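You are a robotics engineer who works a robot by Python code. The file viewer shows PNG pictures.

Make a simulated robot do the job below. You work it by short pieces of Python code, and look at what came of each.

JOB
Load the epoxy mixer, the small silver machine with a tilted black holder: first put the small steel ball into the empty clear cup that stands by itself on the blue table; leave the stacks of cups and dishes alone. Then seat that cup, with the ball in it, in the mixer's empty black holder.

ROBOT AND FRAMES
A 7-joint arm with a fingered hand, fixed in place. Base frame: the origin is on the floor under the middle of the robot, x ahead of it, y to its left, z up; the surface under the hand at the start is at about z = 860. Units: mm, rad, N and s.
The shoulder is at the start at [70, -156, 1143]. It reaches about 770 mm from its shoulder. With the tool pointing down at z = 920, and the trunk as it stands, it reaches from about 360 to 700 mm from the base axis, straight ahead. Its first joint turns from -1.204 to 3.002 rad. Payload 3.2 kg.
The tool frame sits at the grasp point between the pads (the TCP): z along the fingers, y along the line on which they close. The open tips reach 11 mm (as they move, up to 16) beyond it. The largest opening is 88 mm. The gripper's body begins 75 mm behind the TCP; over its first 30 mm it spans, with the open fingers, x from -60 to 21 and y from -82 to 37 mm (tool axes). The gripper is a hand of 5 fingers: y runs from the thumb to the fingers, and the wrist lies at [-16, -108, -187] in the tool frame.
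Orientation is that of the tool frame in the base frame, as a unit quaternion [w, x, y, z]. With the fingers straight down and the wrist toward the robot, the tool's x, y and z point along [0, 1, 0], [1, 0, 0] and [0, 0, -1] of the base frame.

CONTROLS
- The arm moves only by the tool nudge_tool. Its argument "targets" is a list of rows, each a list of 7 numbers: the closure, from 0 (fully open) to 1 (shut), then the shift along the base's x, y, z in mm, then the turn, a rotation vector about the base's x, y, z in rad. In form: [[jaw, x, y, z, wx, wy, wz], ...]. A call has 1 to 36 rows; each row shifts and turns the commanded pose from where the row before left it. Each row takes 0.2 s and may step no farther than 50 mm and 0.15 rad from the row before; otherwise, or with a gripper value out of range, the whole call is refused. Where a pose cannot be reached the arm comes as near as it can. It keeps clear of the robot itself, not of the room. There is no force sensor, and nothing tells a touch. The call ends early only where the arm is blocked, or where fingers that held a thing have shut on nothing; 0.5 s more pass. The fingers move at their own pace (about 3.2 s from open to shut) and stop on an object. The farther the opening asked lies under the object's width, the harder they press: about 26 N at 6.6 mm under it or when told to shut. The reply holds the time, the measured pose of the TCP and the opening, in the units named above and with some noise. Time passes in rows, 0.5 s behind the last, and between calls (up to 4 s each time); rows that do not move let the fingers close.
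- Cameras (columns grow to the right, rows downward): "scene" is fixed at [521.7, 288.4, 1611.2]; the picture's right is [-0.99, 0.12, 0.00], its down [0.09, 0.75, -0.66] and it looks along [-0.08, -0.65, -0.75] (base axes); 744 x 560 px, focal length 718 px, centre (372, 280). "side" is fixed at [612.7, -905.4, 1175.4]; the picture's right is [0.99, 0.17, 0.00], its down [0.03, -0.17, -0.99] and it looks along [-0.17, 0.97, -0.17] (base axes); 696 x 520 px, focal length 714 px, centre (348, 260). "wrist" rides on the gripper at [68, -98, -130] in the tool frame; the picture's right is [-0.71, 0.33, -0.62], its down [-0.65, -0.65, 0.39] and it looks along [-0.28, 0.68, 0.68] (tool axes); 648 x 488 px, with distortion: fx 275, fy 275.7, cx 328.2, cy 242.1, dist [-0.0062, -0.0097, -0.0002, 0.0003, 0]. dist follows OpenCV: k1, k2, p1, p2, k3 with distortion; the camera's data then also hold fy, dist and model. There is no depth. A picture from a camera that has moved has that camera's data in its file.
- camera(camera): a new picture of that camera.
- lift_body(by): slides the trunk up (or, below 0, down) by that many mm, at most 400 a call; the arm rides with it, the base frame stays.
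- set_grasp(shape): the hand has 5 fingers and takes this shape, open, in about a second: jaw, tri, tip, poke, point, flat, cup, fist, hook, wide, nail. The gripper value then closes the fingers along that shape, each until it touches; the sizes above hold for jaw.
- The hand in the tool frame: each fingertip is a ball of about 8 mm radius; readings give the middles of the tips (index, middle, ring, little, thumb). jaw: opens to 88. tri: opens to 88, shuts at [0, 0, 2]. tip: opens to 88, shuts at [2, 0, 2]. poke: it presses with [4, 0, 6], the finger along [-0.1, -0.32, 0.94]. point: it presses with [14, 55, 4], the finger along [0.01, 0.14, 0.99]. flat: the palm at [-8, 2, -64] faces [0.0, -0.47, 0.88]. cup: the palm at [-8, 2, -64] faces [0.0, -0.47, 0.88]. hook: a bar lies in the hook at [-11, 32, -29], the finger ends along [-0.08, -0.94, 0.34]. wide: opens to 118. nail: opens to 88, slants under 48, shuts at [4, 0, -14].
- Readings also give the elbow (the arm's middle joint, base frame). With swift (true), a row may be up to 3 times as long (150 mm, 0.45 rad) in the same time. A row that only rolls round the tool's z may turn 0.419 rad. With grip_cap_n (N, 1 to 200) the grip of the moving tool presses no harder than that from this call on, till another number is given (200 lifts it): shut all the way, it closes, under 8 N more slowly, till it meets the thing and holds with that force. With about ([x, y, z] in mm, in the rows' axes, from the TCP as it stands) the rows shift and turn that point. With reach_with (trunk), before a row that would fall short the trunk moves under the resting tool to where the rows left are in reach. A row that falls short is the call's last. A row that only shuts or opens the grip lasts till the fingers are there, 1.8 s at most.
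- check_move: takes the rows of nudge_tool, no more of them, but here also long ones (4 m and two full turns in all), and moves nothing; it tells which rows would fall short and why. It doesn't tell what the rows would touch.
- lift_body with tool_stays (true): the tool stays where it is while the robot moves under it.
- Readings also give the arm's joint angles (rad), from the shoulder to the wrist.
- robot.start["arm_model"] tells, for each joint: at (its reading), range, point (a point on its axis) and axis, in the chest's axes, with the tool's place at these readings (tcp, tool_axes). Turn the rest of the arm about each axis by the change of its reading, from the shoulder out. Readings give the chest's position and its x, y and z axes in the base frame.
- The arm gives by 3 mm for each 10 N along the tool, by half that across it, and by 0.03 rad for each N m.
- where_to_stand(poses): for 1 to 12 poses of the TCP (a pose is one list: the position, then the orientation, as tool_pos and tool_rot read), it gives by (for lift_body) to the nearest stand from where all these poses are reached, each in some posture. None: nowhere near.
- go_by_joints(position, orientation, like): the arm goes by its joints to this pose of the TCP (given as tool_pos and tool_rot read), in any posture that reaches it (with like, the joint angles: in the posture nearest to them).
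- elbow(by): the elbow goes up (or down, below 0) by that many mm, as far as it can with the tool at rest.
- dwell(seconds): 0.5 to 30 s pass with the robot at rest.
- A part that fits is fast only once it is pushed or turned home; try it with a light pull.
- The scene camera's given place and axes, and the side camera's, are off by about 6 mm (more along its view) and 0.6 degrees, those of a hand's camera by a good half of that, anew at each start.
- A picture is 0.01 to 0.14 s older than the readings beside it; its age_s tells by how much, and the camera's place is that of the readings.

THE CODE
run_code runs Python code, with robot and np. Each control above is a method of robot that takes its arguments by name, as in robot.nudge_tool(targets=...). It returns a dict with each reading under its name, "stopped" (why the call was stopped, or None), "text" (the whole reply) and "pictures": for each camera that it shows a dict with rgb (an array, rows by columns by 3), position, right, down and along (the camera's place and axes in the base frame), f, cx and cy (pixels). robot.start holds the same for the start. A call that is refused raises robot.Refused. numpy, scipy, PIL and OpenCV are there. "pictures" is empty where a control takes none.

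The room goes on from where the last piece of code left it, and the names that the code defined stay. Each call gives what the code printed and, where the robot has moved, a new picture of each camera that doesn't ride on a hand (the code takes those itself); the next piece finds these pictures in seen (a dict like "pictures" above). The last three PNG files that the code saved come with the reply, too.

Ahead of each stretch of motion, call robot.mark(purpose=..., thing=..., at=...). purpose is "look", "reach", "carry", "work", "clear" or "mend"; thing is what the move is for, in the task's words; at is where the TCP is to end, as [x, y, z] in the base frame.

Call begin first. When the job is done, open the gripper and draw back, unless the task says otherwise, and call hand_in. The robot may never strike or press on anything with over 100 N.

Request:
begin()

```text
The code runs in /workdir/runs/start0.
time: 0.0
tool_pos: [374.5, -395.2, 1171.2]
tool_rot: [0.0, 0.708, 0.707, 0.001]
finger_gap: 87.8
shape: jaw
fingertips: [[9.0, 49.4, -1.1], [-10.0, 51.7, 2.8], [-28.5, 51.0, -1.3], [-45.4, 47.3, -19.9], [0.4, -52.5, 2.1]]
joint angles: [2.929, -0.175, -1.11, 1.81, -2.234, 1.18, 1.812]
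elbow: [133.8, -137.1, 1382.0]
trunk travel left (down, up): [-768.0, 72.0]
chest position: [0.3, -1.6, 1142.4]
chest axes: [[1.0, -0.0002, -0.0002], [0.0002, 1.0, 0.0014], [0.0002, -0.0014, 1.0]]
at 0 s; pictures: scene, side
```

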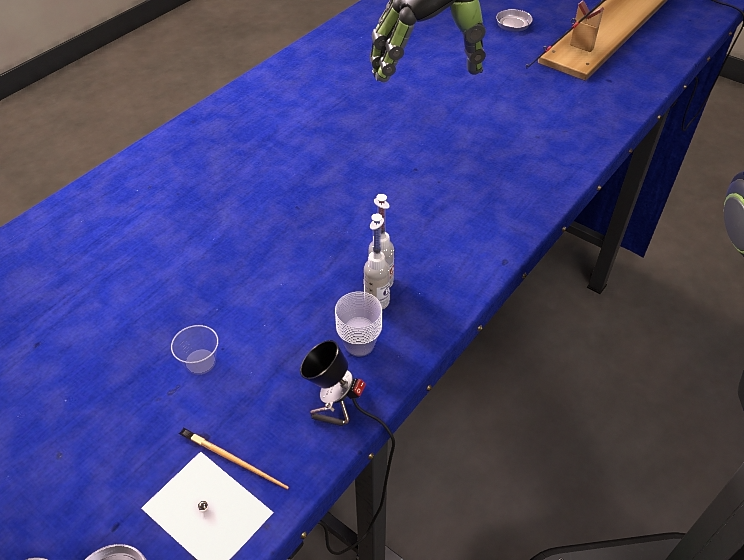

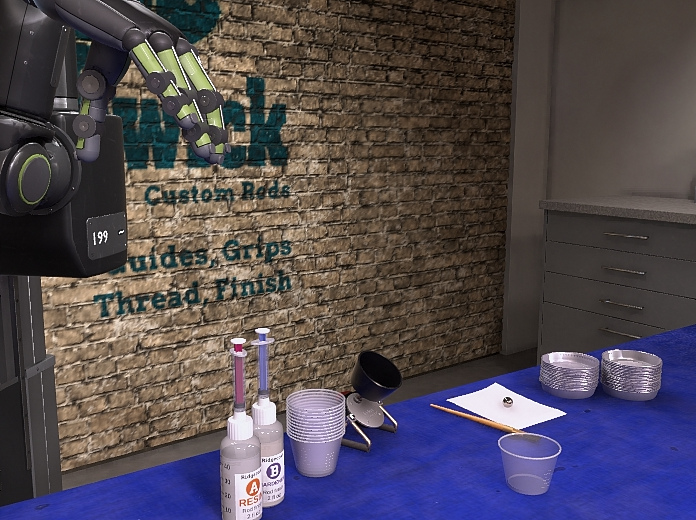

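```python
from PIL import Image
import cv2
print(robot.start.keys())
print(robot.start['arm_model'])
P=robot.start['pictures']
for k,v in P.items():
    print(k,{a:b for a,b in v.items() if a!='rgb'})
def crop(p,box,s,name):
    im=Image.fromarray(p['rgb']).crop(box); im=im.resize((int(im.width*s),int(im.height*s)),Image.BICUBIC); im.save(name)
crop(P['scene'],(130,280,410,560),4,'a.png')
crop(P['side'],(270,320,590,520),4,'b.png')
w=robot.camera(camera='wrist')
print(w['text'])
Image.fromarray(w['pictures']['wrist']['rgb']).save('c.png')
```

```text
dict_keys(['stopped', 'text', 'time', 'tool_pos', 'tool_rot', 'finger_gap', 'shape', 'fingertips', 'joint angles', 'elbow', 'trunk travel left (down, up)', 'chest position', 'chest axes', 'pictures', 'arm_model'])
{'at': [2.92884, -0.17471, -1.10951, 1.80921, -2.23472, 1.18002, 1.81183], 'range': [[-1.15192, 2.96706], [-0.40143, 2.56563], [-2.56563, 2.56563], [0.03491, 2.51327], [-2.86234, 2.86234], [-2.00713, 2.00713], [-3.00197, 3.00197]], 'point': [[69.8, -88.5, 0.4], [69.8, -154.1, 0.5], [85.3, -141.1, 72.2], [134.6, -135.4, 241.3], [182.6, -223.4, 251.6], [266.0, -408.2, 216.7], [299.2, -408.3, 172.8]], 'axis': [[0.0, -1.0, 0.0014], [0.9775, -0.0003, -0.211], [0.2078, 0.1751, 0.9624], [0.859, 0.4379, -0.2651], [0.4056, -0.8982, -0.1695], [0.7754, 0.2399, 0.5841], [0.602, -0.0016, -0.7985]], 'slides': [False, False, False, False, False, False, False], 'tcp': [373.9, -392.3, 29.9], 'tool_axes': [[0.0, 1.0, -0.002], [1.0, 0.0, 0.0003], [0.0003, -0.002, -1.0]]}
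scene {'position': array([ 521.7,  288.4, 1611.2]), 'right': array([-0.9925,  0.1224,  0.    ]), 'down': array([ 0.092 ,  0.7462, -0.6593]), 'along': array([-0.0807, -0.6544, -0.7519]), 'f': 718.1, 'cx': 372.0, 'cy': 280.0, 'age_s': 0.047}
wrist {'position': array([ 275.3, -325.7, 1300.7]), 'right': array([ 0.3324, -0.7089,  0.6221]), 'down': array([-0.6536, -0.6486, -0.3899]), 'along': array([ 0.6799, -0.2769, -0.679 ]), 'f': 275.0, 'cx': 328.2, 'cy': 242.1, 'fy': 275.7, 'dist': array([-0.0062, -0.0097, -0.0002,  0.0003,  0.    ]), 'model': 'radial', 'age_s': 0.044}
side {'position': array([ 612.7, -905.4, 1175.4]), 'right': array([0.9853, 0.1707, 0.    ]), 'down': array([ 0.0286, -0.1654, -0.9858]), 'along': array([-0.1682,  0.9714, -0.1678]), 'f': 714.3, 'cx': 348.0, 'cy': 260.0, 'age_s': 0.037}
taken
at 0 s; pictures: a.png, b.png, c.png
```

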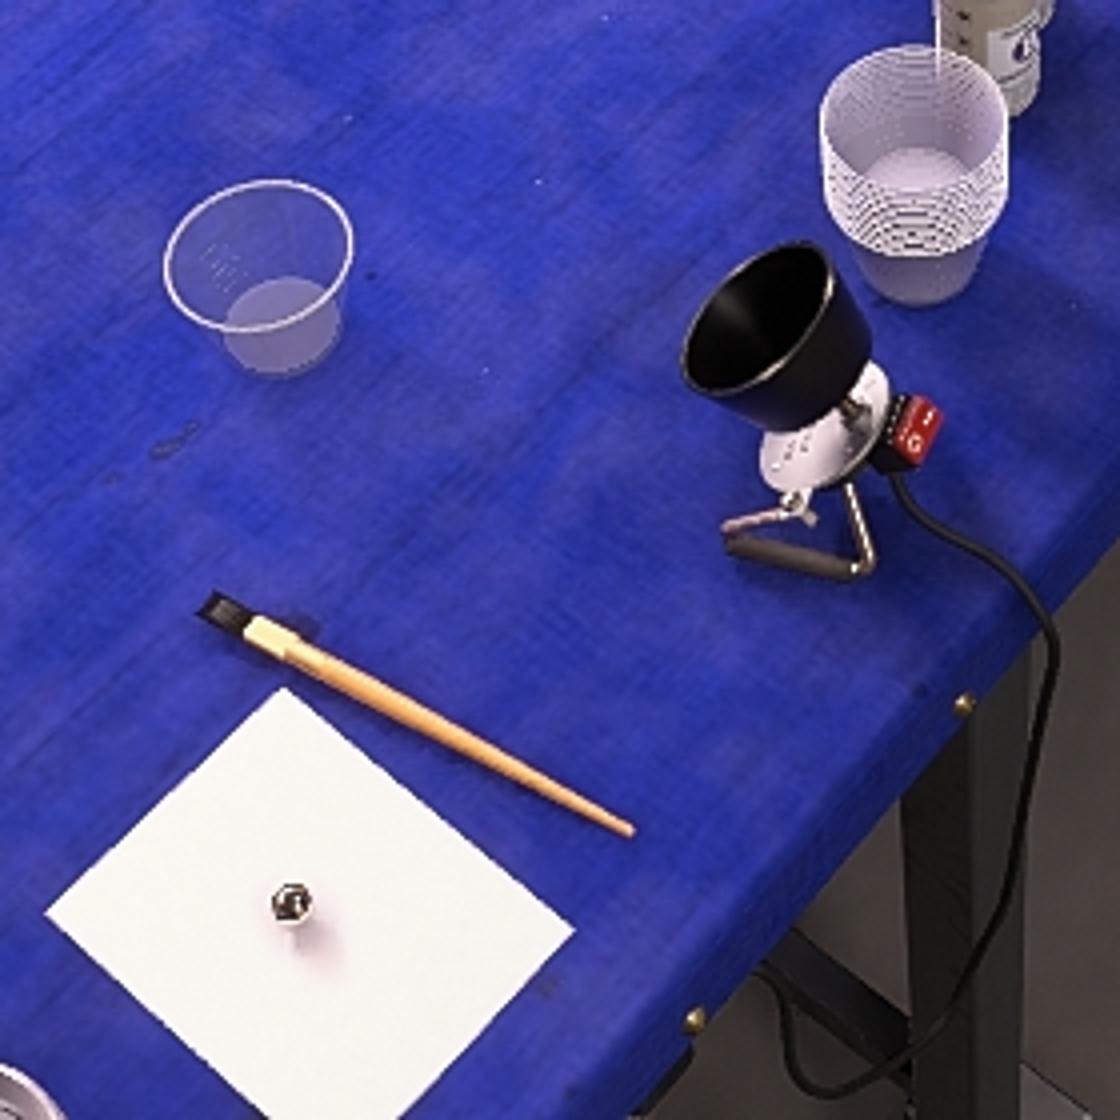

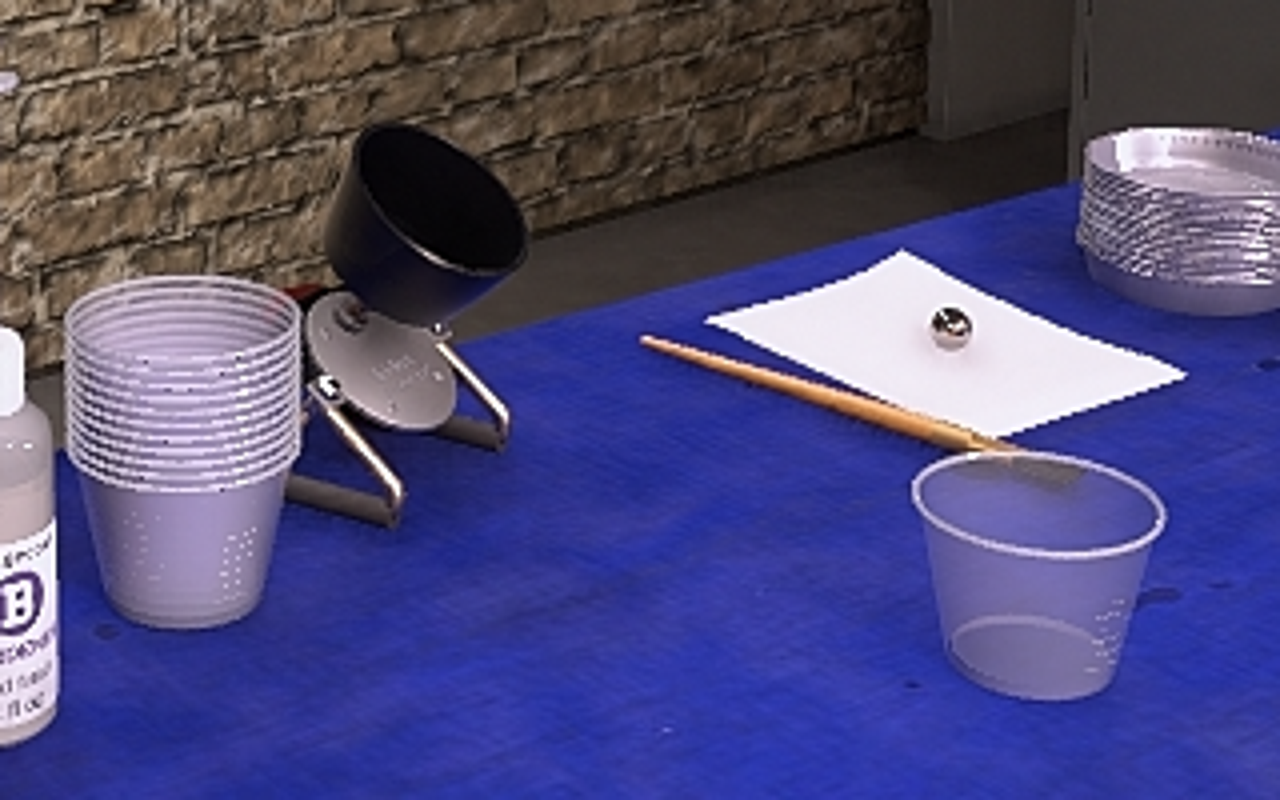

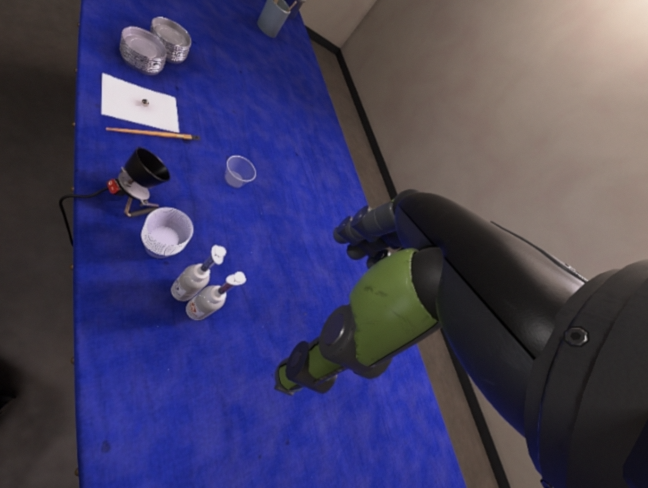

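```python
def avg(cam,n=6):
    ps=[robot.camera(camera=cam)['pictures'][cam] for _ in range(n)]
    p=dict(ps[-1]); p['rgb']=np.mean([q['rgb'].astype(float) for q in ps],0).round().astype(np.uint8)
    for k in ['position','right','down','along']:
        p[k]=np.mean([q[k] for q in ps],0)
    return p
S0={c:avg(c) for c in ['scene','side','wrist']}
from PIL import ImageDraw
def gcrop(p,box,s,name,step=10,pts=None,gamma=1):
    a=(255*(p['rgb']/255.)**gamma).astype(np.uint8)
    im=Image.fromarray(a).crop(box); im=im.resize((int(im.width*s),int(im.height*s)),Image.BICUBIC)
    d=ImageDraw.Draw(im)
    if step:
        for x in range((box[0]//step+1)*step,box[2],step):
            X=(x-box[0]+.5)*s; d.line([(X,0),(X,8)],fill=(255,255,0)); d.text((X+2,8),str(x),fill=(255,255,0))
        for y in range((box[1]//step+1)*step,box[3],step):
            Y=(y-box[1]+.5)*s; d.line([(0,Y),(8,Y)],fill=(255,255,0)); d.text((10,Y-4),str(y),fill=(255,255,0))
    if pts is not None:
        for q in pts:
            X=(q[0]-box[0]+.5)*s;Y=(q[1]-box[1]+.5)*s
            d.ellipse([X-1.5,Y-1.5,X+1.5,Y+1.5],fill=(0,255,0))
    im.save(name)
gcrop(S0['wrist'],(80,50,280,270),5,'a.png')
gcrop(S0['scene'],(290,325,380,435),10,'b.png',gamma=.6)
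gcrop(S0['side'],(325,340,415,460),9,'c.png',gamma=.6)
```

```text
at 0 s; pictures: a.png, b.png, c.png
```

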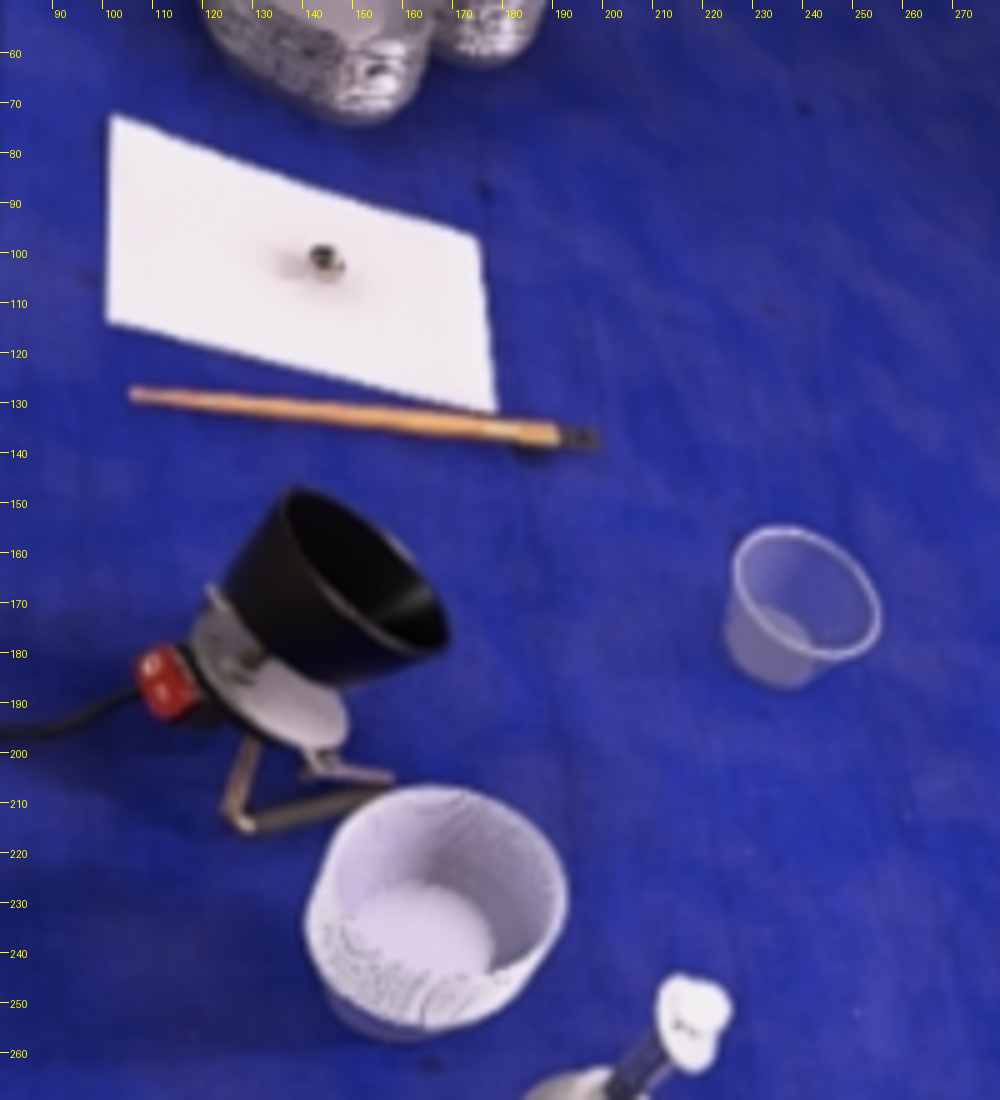

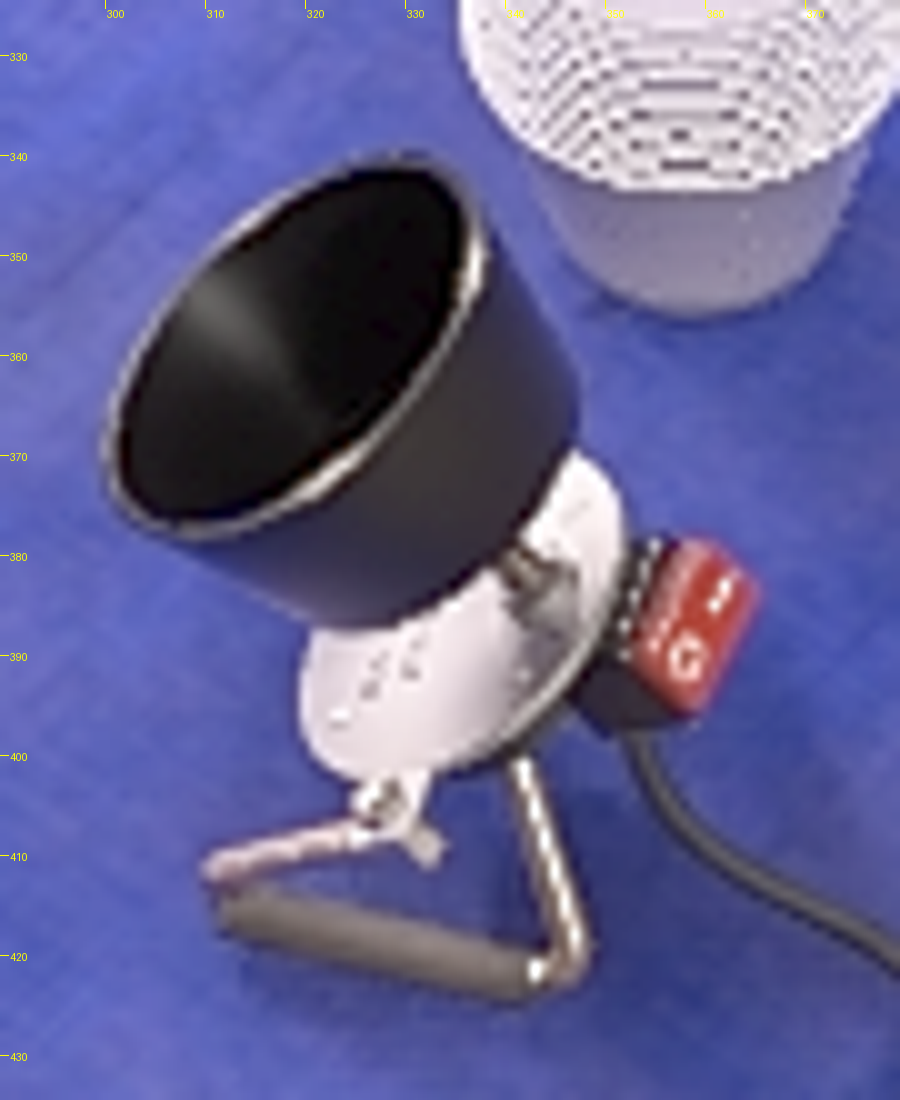

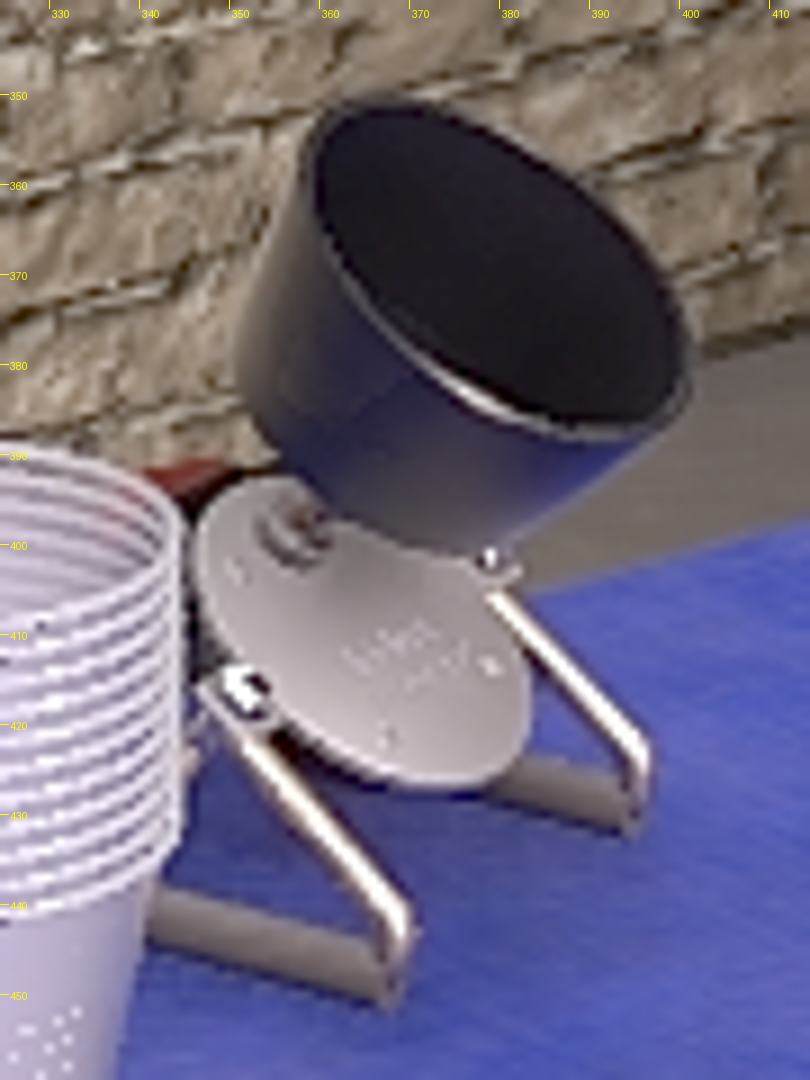

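```python
from scipy.spatial.transform import Rotation as Rot
from scipy.optimize import least_squares
np.set_printoptions(precision=2,suppress=True,linewidth=150)
def camRT(p,d=None):
    R=np.array([p['right'],p['down'],p['along']],float).T
    U,_,V=np.linalg.svd(R);R=U@V
    t=np.array(p['position'],float)
    if d is not None:
        t=t+R@d[:3]; R=R@Rot.from_rotvec(d[3:6]).as_matrix()
    return R,t
def proj(p,X,d=None):
    R,t=camRT(p,d); c=(np.atleast_2d(X)-t)@R
    x=c[:,0]/c[:,2];y=c[:,1]/c[:,2]
    if 'dist' in p:
        k1,k2,p1,p2,k3=p['dist'];r2=x*x+y*y;k=1+k1*r2+k2*r2**2+k3*r2**3
        x,y=x*k+2*p1*x*y+p2*(r2+2*x*x),y*k+p1*(r2+2*y*y)+2*p2*x*y
    return np.c_[p['f']*x+p['cx'],p.get('fy',p['f'])*y+p['cy']]
def ray(p,uv,d=None):
    R,t=camRT(p,d)
    K=np.array([[p['f'],0,p['cx']],[0,p.get('fy',p['f']),p['cy']],[0,0,1]])
    q=cv2.undistortPoints(np.array(uv,float).reshape(1,1,2),K,np.array(p.get('dist',np.zeros(5)))).ravel()
    v=R@np.r_[q,1];return t,v/np.linalg.norm(v)
def tri(rs):
    A=np.zeros((3,3));b=np.zeros(3)
    for t,v in rs:
        M=np.eye(3)-np.outer(v,v);A+=M;b+=M@t
    X=np.linalg.solve(A,b)
    return X,[np.linalg.norm(np.cross(X-t,v)) for t,v in rs]
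obs={
'ball':dict(scene=(202.5,505.5),side=(507.25,401.5),wrist=(144.5,102.1)),
'pL':dict(scene=(140.5,507.75),side=(566.5,413),wrist=(175.3,96.9)),
'pR':dict(scene=(273.25,512.25),side=(445.75,399.5),wrist=(100.7,113.7)),
'pT':dict(scene=(200.5,451),wrist=(179.1,132.3)),
'pB':dict(side=(495,381.75),wrist=(101.7,72.1)),
'brush':dict(scene=(288,487.5),side=(429.75,404.5),wrist=(105.3,128.1)),
'cuprim':dict(scene=(194.25,343.4),side=(529.25,445.5),wrist=(240.9,168.2)),
'holder':dict(scene=(319,359.25),side=(379.8,369.2),wrist=(152.7,163.8)),
}
for k,o in obs.items():
    X,e=tri([ray(S0[c],uv) for c,uv in o.items()]);print(k,X,np.array(e))
def q2R(q): return Rot.from_quat([q[1],q[2],q[3],q[0]]).as_matrix()
def R2q(R):
    q=Rot.from_matrix(R).as_quat();return [q[3],q[0],q[1],q[2]]
st=robot.start
tips=np.array(st['tool_pos'])+np.array(st['fingertips'])@q2R(st['tool_rot']).T
gcrop(S0['scene'],(350,0,510,250),4,'a.png',pts=proj(S0['scene'],tips))
gcrop(S0['side'],(60,100,290,360),4,'b.png',pts=proj(S0['side'],tips))
gcrop(S0['wrist'],(200,190,420,410),5,'c.png',pts=proj(S0['wrist'],tips),gamma=.6)
```

```text
ball [663.   -63.24 861.27] [1.5  1.4  1.34]
pL [731.7  -72.15 855.16] [1.49 1.62 1.36]
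pR [588.19 -49.64 853.72] [0.9  1.2  1.41]
pT [ 670.49 -133.87  852.61] [0.02 0.02]
pB [649.08   8.43 861.12] [0.68 0.68]
brush [570.42 -75.09 856.22] [1.07 1.04 0.81]
cuprim [ 673.06 -260.19  893.02] [2.07 1.39 1.54]
holder [ 522.92 -188.02  935.27] [1.01 0.7  0.69]
at 0 s; pictures: a.png, b.png, c.png
```

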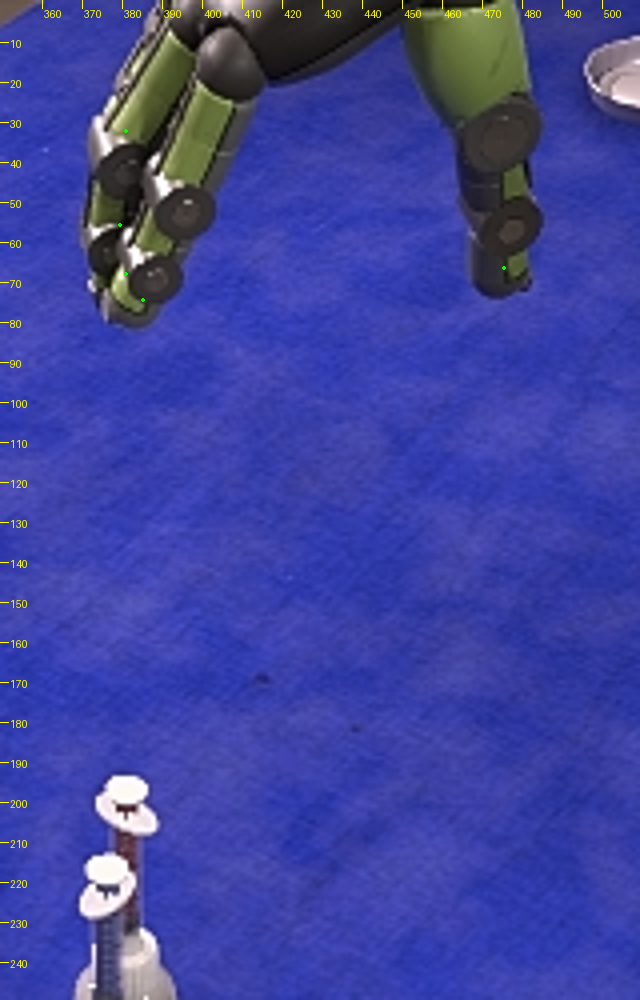

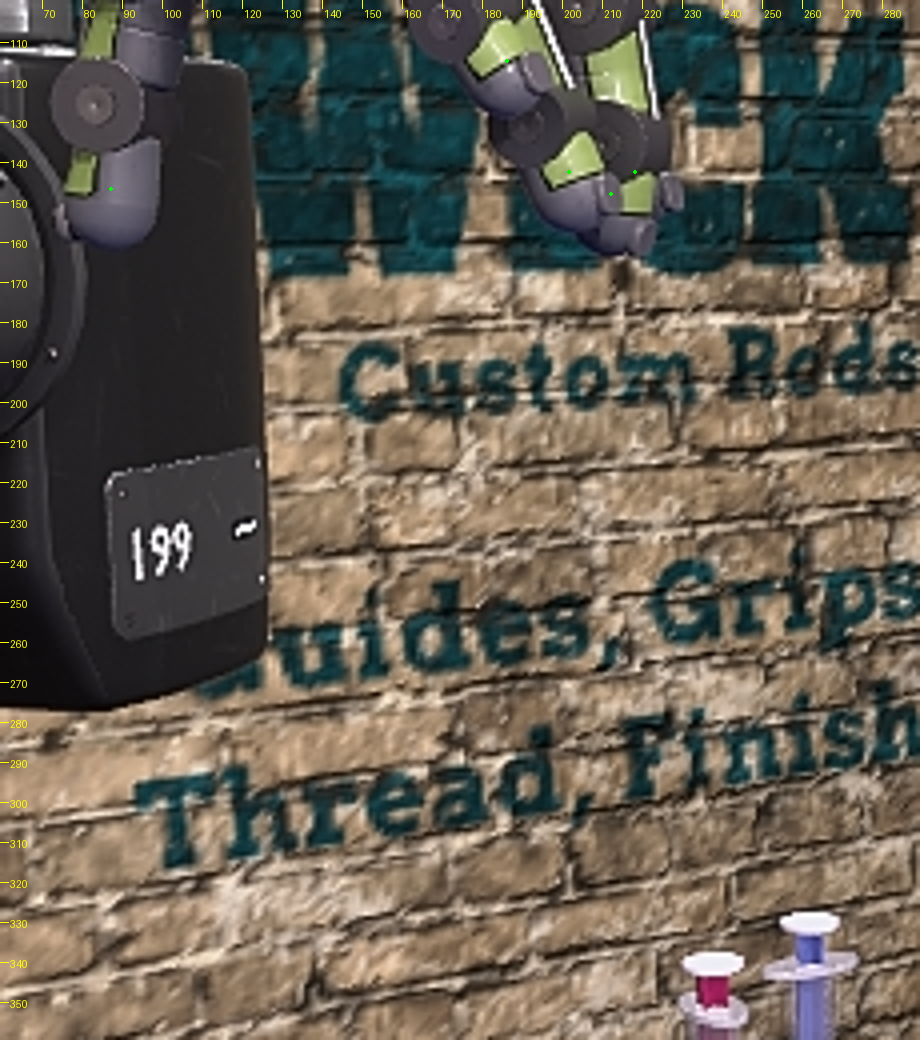

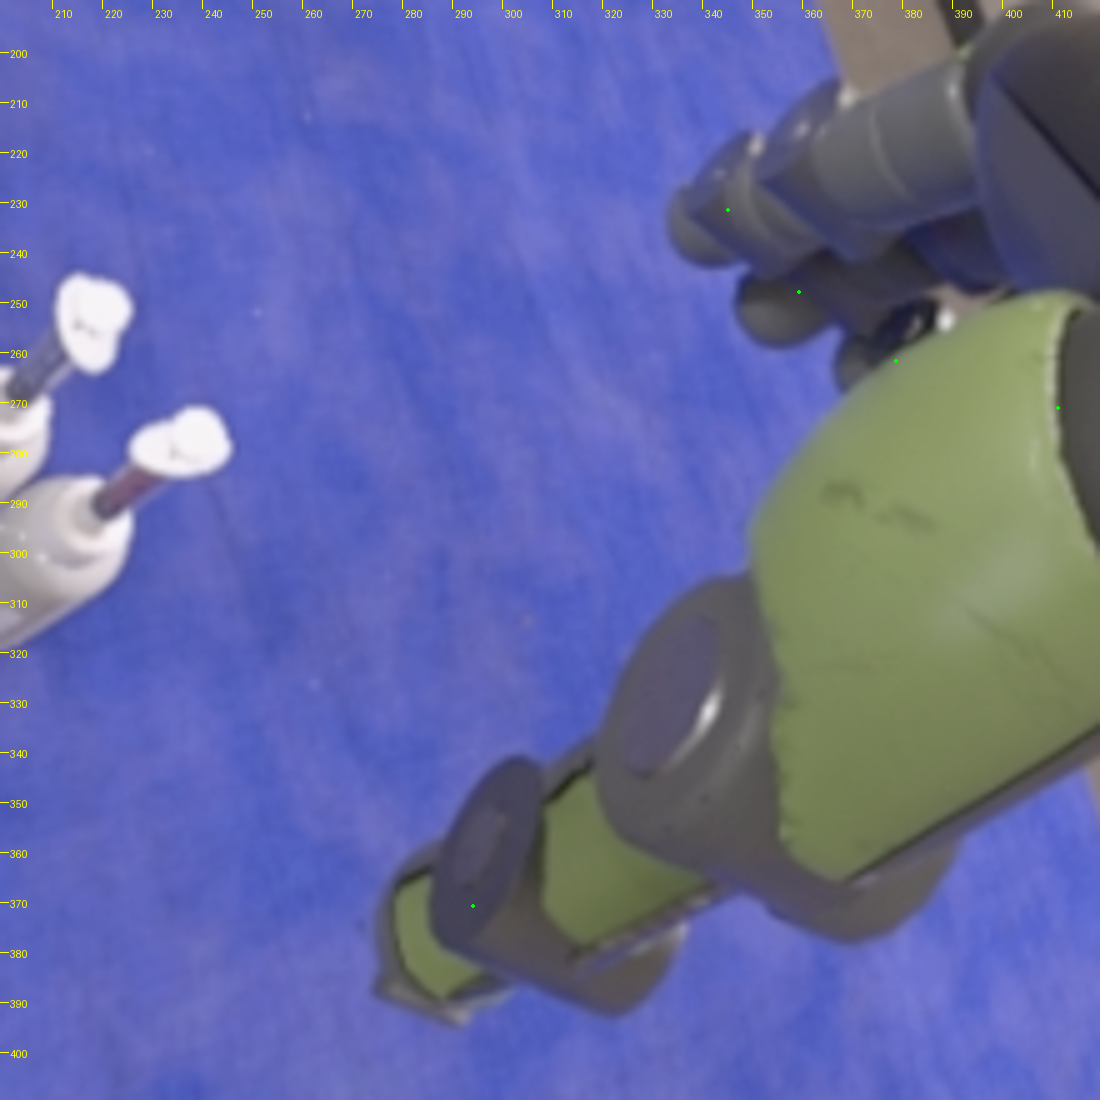

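```python
gcrop(S0['scene'],(160,315,230,385),12,'a.png')
gcrop(S0['side'],(485,385,575,505),9,'b.png')
gcrop(S0['scene'],(188,491,218,521),24,'c.png',step=5)
```

```text
at 0 s; pictures: a.png, b.png, c.png
```

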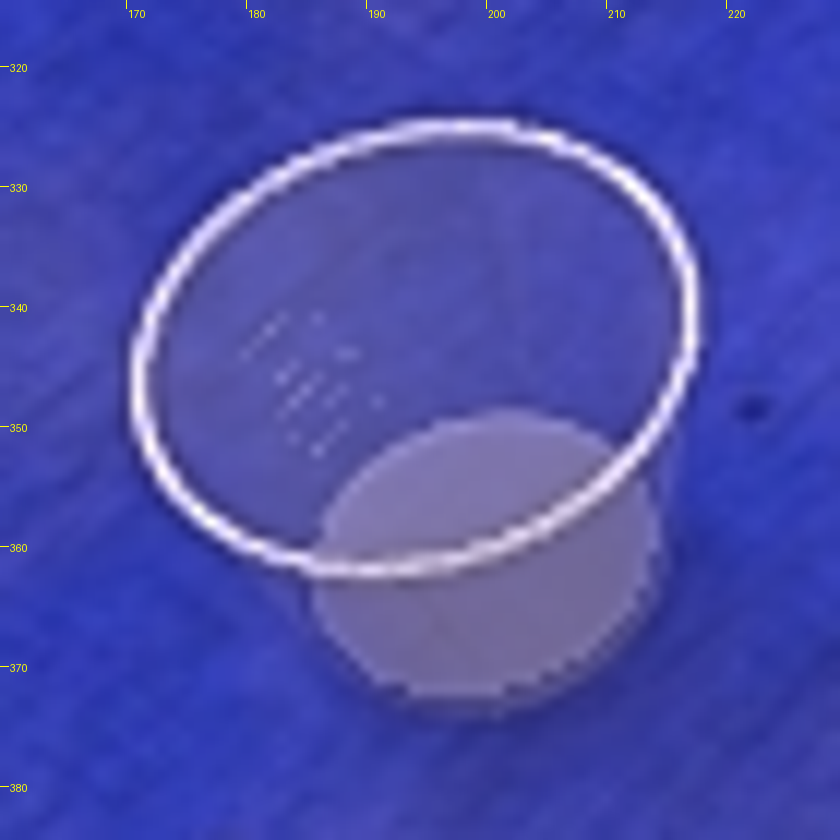

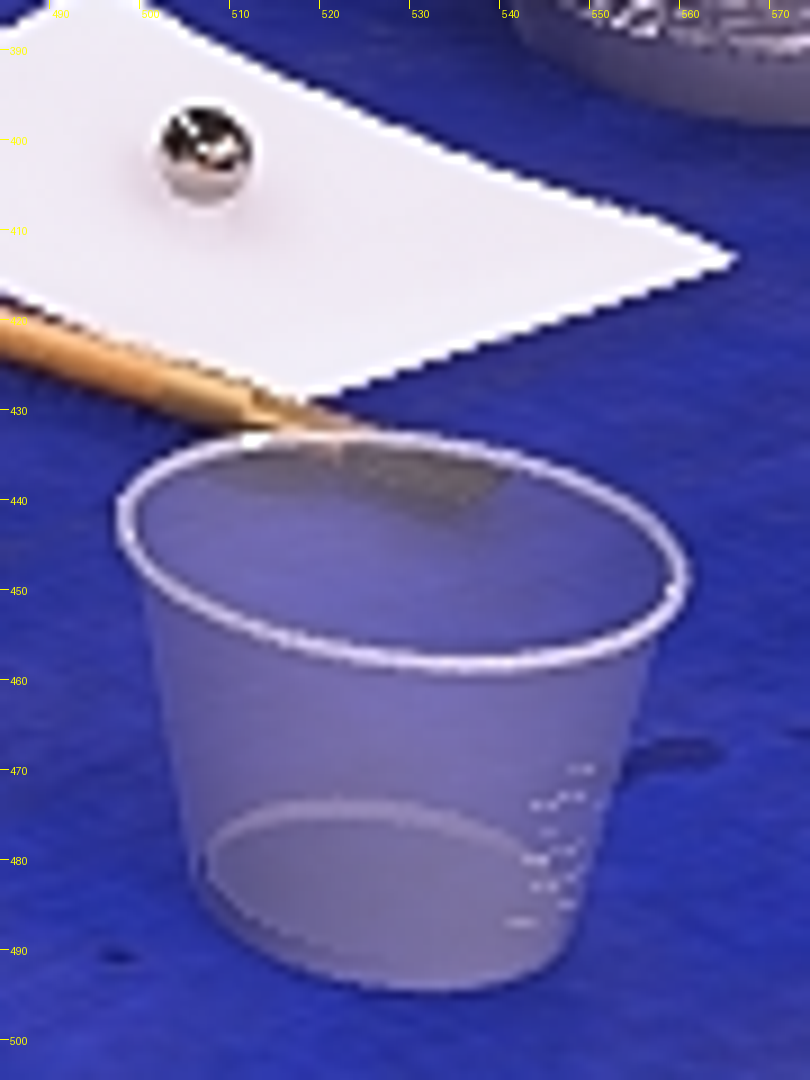

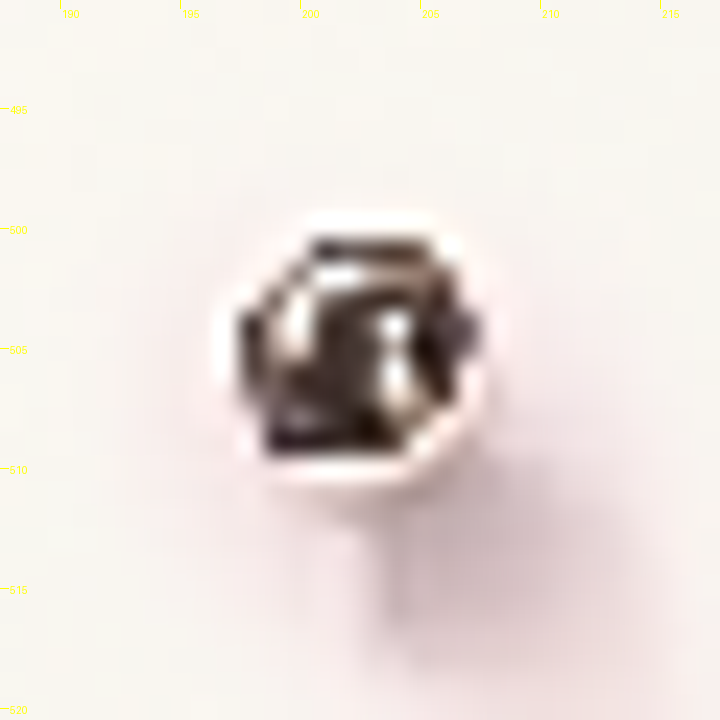

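```python
def un(box,s,pts): return np.array([(box[0]+x/s-.5,box[1]+y/s-.5) for x,y in pts])
views={'scene':(S0['scene'],'scene'),'side':(S0['side'],'side'),'wrist':(S0['wrist'],'wrist')}
obs={
'ball':dict(scene=(202.5,505.7),side=(507.4,401.7),wrist=(144.5,102.1)),
'pL':dict(scene=(140.5,507.75),side=(566.8,413),wrist=(175.3,96.9)),
'pR':dict(scene=(273.25,512.25),side=(445.75,399.5),wrist=(100.7,113.7)),
'pT':dict(scene=(200.5,451),wrist=(179.1,132.3)),
'pB':dict(side=(495,381.75),wrist=(101.7,72.1)),
'brush':dict(scene=(288,487.5),side=(429.75,404.5),wrist=(105.3,128.1)),
'syrA':dict(scene=(381,196.7),side=(238,340),wrist=(239.4,277)),
'syrB':dict(scene=(376.3,216.5),side=(262,330),wrist=(220,251.3)),
}
known=[('side',tips[4],(88,151),1.5),('scene',tips[4],(473.5,66.5),1.5),('wrist',tips[1],(356.5,249),2.),('wrist',tips[0],(343.5,232.5),2.),('wrist',tips[4],(290,374),3.)]
circ={
'cuprim':{'scene':un((160,315),12,[(137,380),(160,295),(225,210),(320,152),(460,126),(560,142),(635,185),(680,250),(691,310),(672,390),(620,462),(530,530),(440,563),(360,570),(260,548),(190,505),(150,445)]),
 'side':un((485,385),9,[(123,515),(160,473),(250,441),(360,435),(480,450),(590,487),(660,535),(683,580),(650,622),(570,655),(470,664),(340,650),(230,620),(150,570)]),
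 'wrist':un((80,50),5,[(736,575),(750,541),(785,530),(830,543),(865,577),(878,615),(865,645),(830,657),(785,644),(750,612)])},
'cupbot':{'scene':un((160,315),12,[(330,650),(385,697),(470,716),(560,700),(630,650)]),
 'side':un((485,385),9,[(195,895),(235,940),(320,977),(420,992),(510,983),(565,950)]),
 'wrist':un((80,50),5,[(726,640),(745,673),(785,689),(812,675)])},
'hrim':{'scene':un((290,325),10,[(110,450),(130,375),(185,290),(245,225),(320,178),(400,160),(455,185),(477,255),(455,335),(400,415),(335,472),(265,513),(190,531),(130,505)]),
 'side':un((325,340),9,[(306,180),(325,120),(385,99),(470,117),(570,175),(650,260),(690,350),(672,410),(600,433),(520,420),(470,395),(400,340),(335,260)]),
 'wrist':un((80,50),5,[(284,505),(297,488),(340,503),(400,550),(440,605),(449,638),(430,653),(380,635),(330,592),(297,545)])},
'hbot':{'scene':un((290,325),10,[(320,622),(365,630),(430,612),(495,560),(545,490),(575,435),(580,400)]),
 'side':un((325,340),9,[(237,375),(250,425),(290,480),(350,528),(420,555),(480,552)]),
 'wrist':un((80,50),5,[(226,595),(250,632),(290,665),(330,686)])},
}
def basis(n):
    n=n/np.linalg.norm(n);a=np.cross(n,[0,1,0.01]);a/=np.linalg.norm(a);return a,np.cross(n,a)
def circle(c,n,r,N=180):
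    a,b=basis(np.array(n,float));t=np.linspace(0,2*np.pi,N+1)
    return c+r*(np.outer(np.cos(t),a)+np.outer(np.sin(t),b))
def cdist(poly,pts):
    A=poly[:-1];B=poly[1:];D=B-A
    W=pts[:,None]-A[None];t=np.clip((W*D).sum(2)/(D*D).sum(1),0,1)
    E=W-t[...,None]*D;d=np.linalg.norm(E,axis=2);i=d.argmin(1);k=np.arange(len(pts))
    return d[k,i]*np.sign(D[i,0]*E[k,i,1]-D[i,1]*E[k,i,0])
def axis(t,a): return np.array([np.sin(t)*np.cos(a),np.sin(t)*np.sin(a),np.cos(t)])
def BA(verbose=True):
    names=list(obs)
    wv=[v for v in views if views[v][1]=='wrist']
    X0=[tri([ray(views[c][0],uv) for c,uv in obs[k].items()])[0] for k in names]
    x0=np.r_[np.zeros(18),[673,-260,893,28,40,20],[523,-188,935,.75,-.5,25,28,21],np.ravel(X0),np.zeros(6*len(wv))]
    n0=32+3*len(names)
    def unpack(x):
        D0={'scene':x[0:6],'side':x[6:12],'wrist':x[12:18]}
        D={v:D0[views[v][1]].copy() for v in views}
        for i,v in enumerate(wv): D[v]=D[v]+x[n0+6*i:n0+6*i+6]
        D['W']=D0['wrist']
        c=x[18:24];h=x[24:32];n=axis(h[3],h[4])
        C={'cuprim':(c[:3],np.array([0,0,1.]),c[3]),'cupbot':(c[:3]-[0,0,c[4]],np.array([0,0,1.]),c[5]),'hrim':(h[:3],n,h[5]),'hbot':(h[:3]-n*h[6],n,h[7])}
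        return D,C,dict(zip(names,x[32:n0].reshape(-1,3)))
    def f(x):
        D,C,X=unpack(x);r=[]
        for i,s in enumerate([1,1,.55]):
            r+=list(x[6*i:6*i+6]/(s*np.array([3,3,5,.006,.006,.006])))
        for i,v in enumerate(wv): r+=list(x[n0+6*i:n0+6*i+6]/np.array([.4,.4,.4,.0015,.0015,.0015]))
        for k in names:
            for c,uv in obs[k].items(): r+=list((proj(views[c][0],X[k],D[c])[0]-uv)/.5)
        for c,Xk,uv,s in known: r+=list((proj(views[c][0],Xk,D['W'] if views[c][1]=='wrist' else D[c])[0]-uv)/s)
        for k,o in circ.items():
            for c,pts in o.items(): r+=list(cdist(proj(views[c][0],circle(*C[k]),D[c]),pts)/.6)
        return np.array(r)
    s=least_squares(f,x0,x_scale='jac',loss='soft_l1',f_scale=2)
    D,C,X=unpack(s.x)
    sd=np.sqrt(np.diag(np.linalg.inv(s.jac.T@s.jac)))
    if verbose:
        print('cost',s.cost,len(s.fun))
        for k in ['scene','side','W']: print(k,D[k][:3],np.degrees(D[k][3:]))
        for k,v in C.items(): print(k,v)
        print('tilt,az',np.degrees(s.x[27:29]),'depth',s.x[30],'cup h',s.x[22]);print('sd',sd[18:35])
        for k,v in X.items(): print(k,v)
    return D,C,X
D,C,X=BA()
```

```text
cost 17.182397977115393 188
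scene [-0.7  -1.01  3.52] [0.03 0.16 0.22]
side [ 1.   -1.88 -2.37] [ 0.03 -0.08 -0.01]
W [ 1.39 -0.89 -1.02] [ 0.08 -0.01 -0.01]
cuprim (array([ 672.06, -260.97,  896.59]), array([0., 0., 1.]), np.float64(27.97812851921423))
cupbot (array([ 672.06, -260.97,  856.75]), array([0., 0., 1.]), np.float64(18.91532105389624))
hrim (array([ 522.66, -188.81,  938.21]), array([ 0.55, -0.23,  0.81]), np.float64(26.019318308607158))
hbot (array([ 507.83, -182.67,  916.36]), array([ 0.55, -0.23,  0.81]), np.float64(20.663101145337073))
tilt,az [ 36.31 -22.48] depth 27.110446376282244 cup h 39.83674561608279
sd [2.08 1.67 2.1  0.2  0.54 0.42 1.49 1.56 1.81 0.01 0.02 0.22 0.67 0.66 2.24 2.18 2.49]
ball [662.28 -64.27 864.37]
pL [730.59 -73.46 858.4 ]
pR [587.59 -50.6  856.98]
pT [ 667.91 -134.3   857.91]
pB [649.42   9.26 863.22]
brush [569.84 -75.92 859.27]
syrA [ 427.79 -365.44 1015.07]
syrB [ 438.02 -331.33 1014.92]
at 0 s; pictures: none, as the robot has not moved
```

```python
allc=np.vstack([circle(*v,N=40) for v in C.values()])
gcrop(S0['scene'],(290,325,380,435),8,'a.png',gamma=.6,pts=proj(S0['scene'],allc,D['scene']))
gcrop(S0['side'],(325,340,415,460),8,'b.png',gamma=.6,pts=proj(S0['side'],allc,D['side']))
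def onz(v,uv,z):
    t,d=ray(views[v][0],uv,D[v]);return t+d*(z-t[2])/d[2]
print('stack top',tri([ray(S0['scene'],(358.5,310),D['scene']),ray(S0['side'],(315.5,399.5),D['side'])]))
print('dishes',onz('side',(569,390),858),onz('side',(630,390),858),onz('wrist',(143,53),870),onz('wrist',(171,42),870))
print('feet',onz('scene',(312,415),860),onz('scene',(345,422),860),onz('side',(368,449),860),onz('side',(394,430),860),onz('wrist',(128,214),860))
R0=np.array([[0,1,0],[1,0,0],[0,0,-1.]]).T
def Rz(a): return Rot.from_rotvec([0,0,np.radians(a)]).as_matrix()
def Rv(v,a): return Rot.from_rotvec(np.radians(a)*np.array(v)/np.linalg.norm(v)).as_matrix()
p0=np.array(st['tool_pos']);Rs=q2R(st['tool_rot'])
def longrows(ps,p,R,j=0):
    rows=[]
    for q,Q in ps:
        rows.append([j,*(np.array(q)-p),*Rot.from_matrix(Q@R.T).as_rotvec()]);p=np.array(q);R=Q
    return [[float(a) for a in r] for r in rows]
for yaw in [-30,0,20,45,70,90]:
    R=Rz(yaw)@R0
    r=robot.check_move(targets=longrows([([662,-64,1000],R),([662,-64,866],R),([662,-64,950],R),([672,-261,950],R),([672,-261,885],R)],p0,Rs))
    print(yaw,r['text'])
```

```text
stack top (array([ 469.03, -261.59,  928.12]), [np.float64(0.17987768135705334), np.float64(0.17987768135696033)])
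dishes [743.38   9.16 858.  ] [820.9   22.67 858.  ] [747.59  18.08 870.  ] [832.69  26.77 870.  ]
feet [ 536.94 -163.86  860.  ] [ 498.9  -149.44  860.  ] [ 514.29 -215.64  860.  ] [ 535.51 -162.13  860.  ] [ 479.36 -200.12  860.  ]
-30 would fall short: row 1, 2, 3, 4, 5 (row 1: the arm would meet the robot's body; short by 316.0 mm and 0.349 rad; another posture of the arm reaches the last pose; with reach_with the robot looks for a place from which the rows are in reach)
fingertips at the last pose, as now bent (base frame): [[719.0, -277.0, 886.0], [712.0, -295.0, 883.0], [702.0, -310.0, 887.0], [689.0, -324.0, 906.0], [626.0, -234.0, 884.0]]
0 would fall short: row 1, 2, 3 (row 1: the arm would meet the robot's body; short by 105.0 mm and 0.0 rad; another posture of the arm reaches the last pose; with reach_with the robot looks for a place from which the rows are in reach)
fingertips at the last pose, as now bent (base frame): [[722.0, -251.0, 886.0], [724.0, -270.0, 883.0], [723.0, -288.0, 887.0], [719.0, -306.0, 906.0], [619.0, -260.0, 884.0]]
20 every row is in reach
fingertips at the last pose, as now bent (base frame): [[715.0, -235.0, 886.0], [724.0, -252.0, 883.0], [729.0, -269.0, 887.0], [732.0, -287.0, 906.0], [622.0, -278.0, 884.0]]
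45 would fall short: row 4, 5 (row 4: the arm is stretched; short by 42.0 mm and 0.0 rad; no clear posture reaches the last pose from here; it does with the tool turned by [0.0, -0.524, 0.0] rad about the base axes; with reach_with the robot looks for a place from which the rows are in reach)
fingertips at the last pose, as now bent (base frame): [[700.0, -218.0, 887.0], [715.0, -230.0, 883.0], [727.0, -244.0, 887.0], [737.0, -259.0, 906.0], [634.0, -298.0, 884.0]]
70 would fall short: row 1, 2, 3, 4, 5 (row 1: the arm is stretched; short by 22.0 mm and 0.052 rad; no clear posture reaches the last pose from here; with reach_with the robot looks for a place from which the rows are in reach)
fingertips at the last pose, as now bent (base frame): [[680.0, -210.0, 886.0], [699.0, -215.0, 883.0], [715.0, -222.0, 887.0], [731.0, -232.0, 906.0], [654.0, -310.0, 884.0]]
90 would fall short: row 1, 2, 3, 4, 5 (row 1: the arm is stretched; short by 63.0 mm and 0.209 rad; no clear posture reaches the last pose from here; with reach_with the robot looks for a place from which the rows are in reach)
fingertips at the last pose, as now bent (base frame): [[662.0, -210.0, 886.0], [681.0, -208.0, 883.0], [699.0, -209.0, 887.0], [717.0, -213.0, 906.0], [672.0, -313.0, 884.0]]
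at 0 s; pictures: scene, side, a.png, b.png
```

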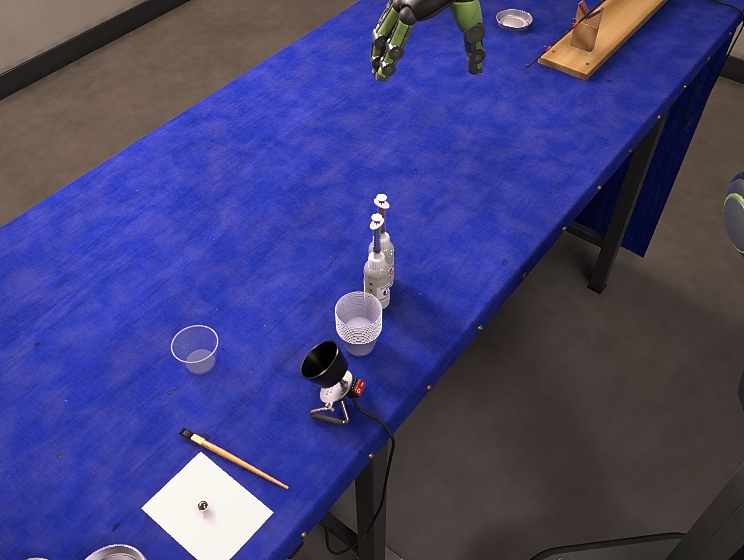

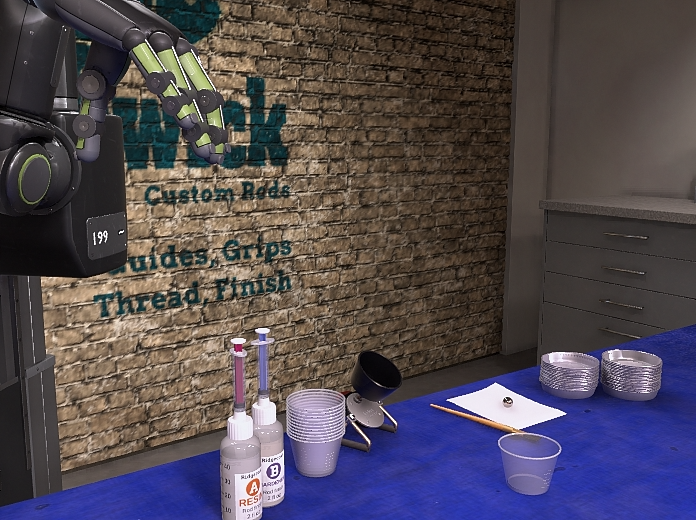

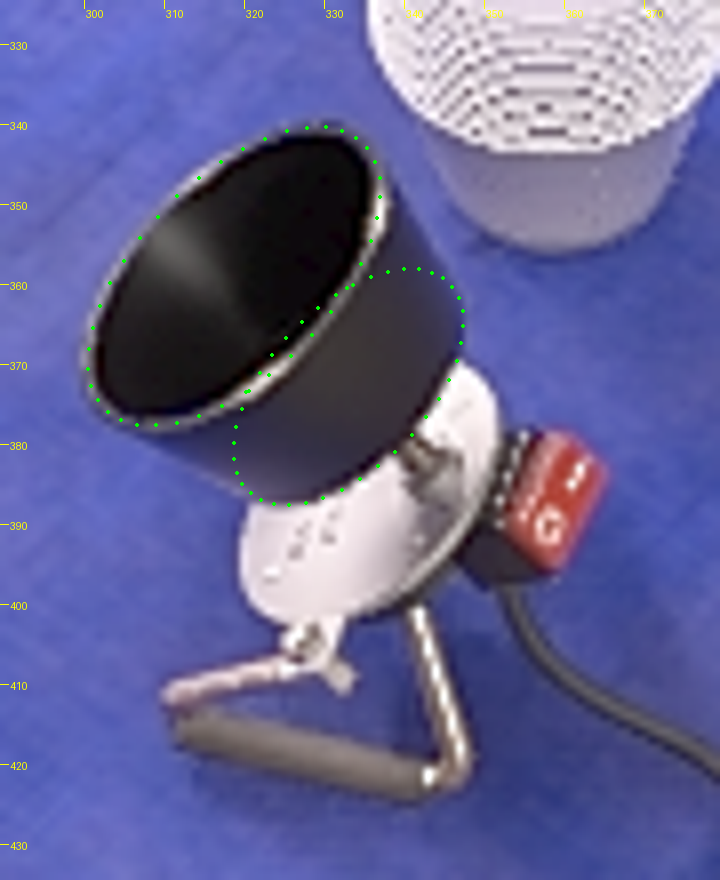

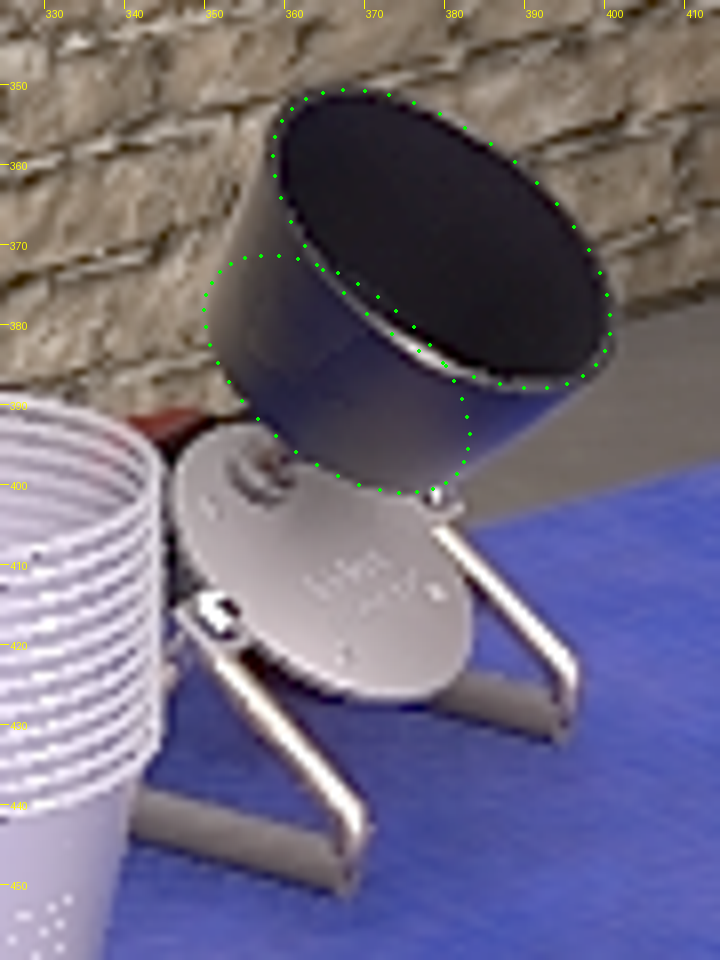

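```python
n=C['hrim'][1];hc=C['hrim'][0]
Rt=Rv(np.cross([0,0,1],n),np.degrees(np.arccos(n[2])))
for yaw in [-22,-10,0,10,20]:
    R=Rz(20)@R0;R2=Rz(yaw)@R0
    r=robot.check_move(targets=longrows([([662,-64,950],R),([662,-64,868],R),([662,-64,930],R),([672,-261,930],R2),([672,-261,880],R2),([660,-250,1000],R2),(hc+n*55,Rt@R2),(hc+n*10,Rt@R2),(hc+n*90,Rt@R2)],p0,Rs))
    print(yaw,r['text'])
robot.mark(purpose='reach',thing='small steel ball',at=[662,-64,869])
r=robot.set_grasp(shape='tri');print(r['text'])
```

```text
-22 would fall short: row 8 (row 8: the arm would meet the robot's body; short by 7.0 mm and 0.0 rad; another posture of the arm reaches the last pose; with reach_with the robot looks for a place from which the rows are in reach)
fingertips at the last pose, as now bent (base frame): [[613.0, -215.0, 982.0], [605.0, -233.0, 978.0], [600.0, -250.0, 982.0], [600.0, -270.0, 999.0], [531.0, -192.0, 1041.0]]
-10 every row is in reach
fingertips at the last pose, as now bent (base frame): [[614.0, -205.0, 984.0], [610.0, -223.0, 977.0], [607.0, -241.0, 979.0], [611.0, -262.0, 994.0], [528.0, -203.0, 1040.0]]
0 every row is in reach
fingertips at the last pose, as now bent (base frame): [[614.0, -196.0, 987.0], [613.0, -214.0, 978.0], [613.0, -232.0, 978.0], [619.0, -254.0, 991.0], [526.0, -212.0, 1039.0]]
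10 every row is in reach
fingertips at the last pose, as now bent (base frame): [[613.0, -188.0, 990.0], [614.0, -205.0, 980.0], [617.0, -223.0, 978.0], [625.0, -245.0, 989.0], [526.0, -221.0, 1036.0]]
20 every row is in reach
fingertips at the last pose, as now bent (base frame): [[610.0, -181.0, 994.0], [614.0, -196.0, 982.0], [619.0, -213.0, 979.0], [631.0, -235.0, 988.0], [528.0, -229.0, 1033.0]]
time: 0.9
tool_pos: [374.9, -395.3, 1171.5]
tool_rot: [-0.001, 0.708, 0.707, 0.002]
finger_gap: 87.9
shape: tri
fingertips: [[10.2, 49.6, -1.3], [-10.0, 51.7, 2.8], [-28.1, -4.3, -43.8], [-43.0, -6.6, -48.9], [0.4, -52.5, 2.1]]
joint angles: [2.927, -0.173, -1.11, 1.806, -2.236, 1.182, 1.813]
elbow: [134.3, -136.7, 1381.3]
trunk travel left (down, up): [-768.0, 72.0]
chest position: [0.3, -1.6, 1142.4]
chest axes: [[1.0, 0.0, -0.0001], [0.0, 1.0, 0.0014], [0.0001, -0.0014, 1.0]]
at 1 s; pictures: scene, side
```

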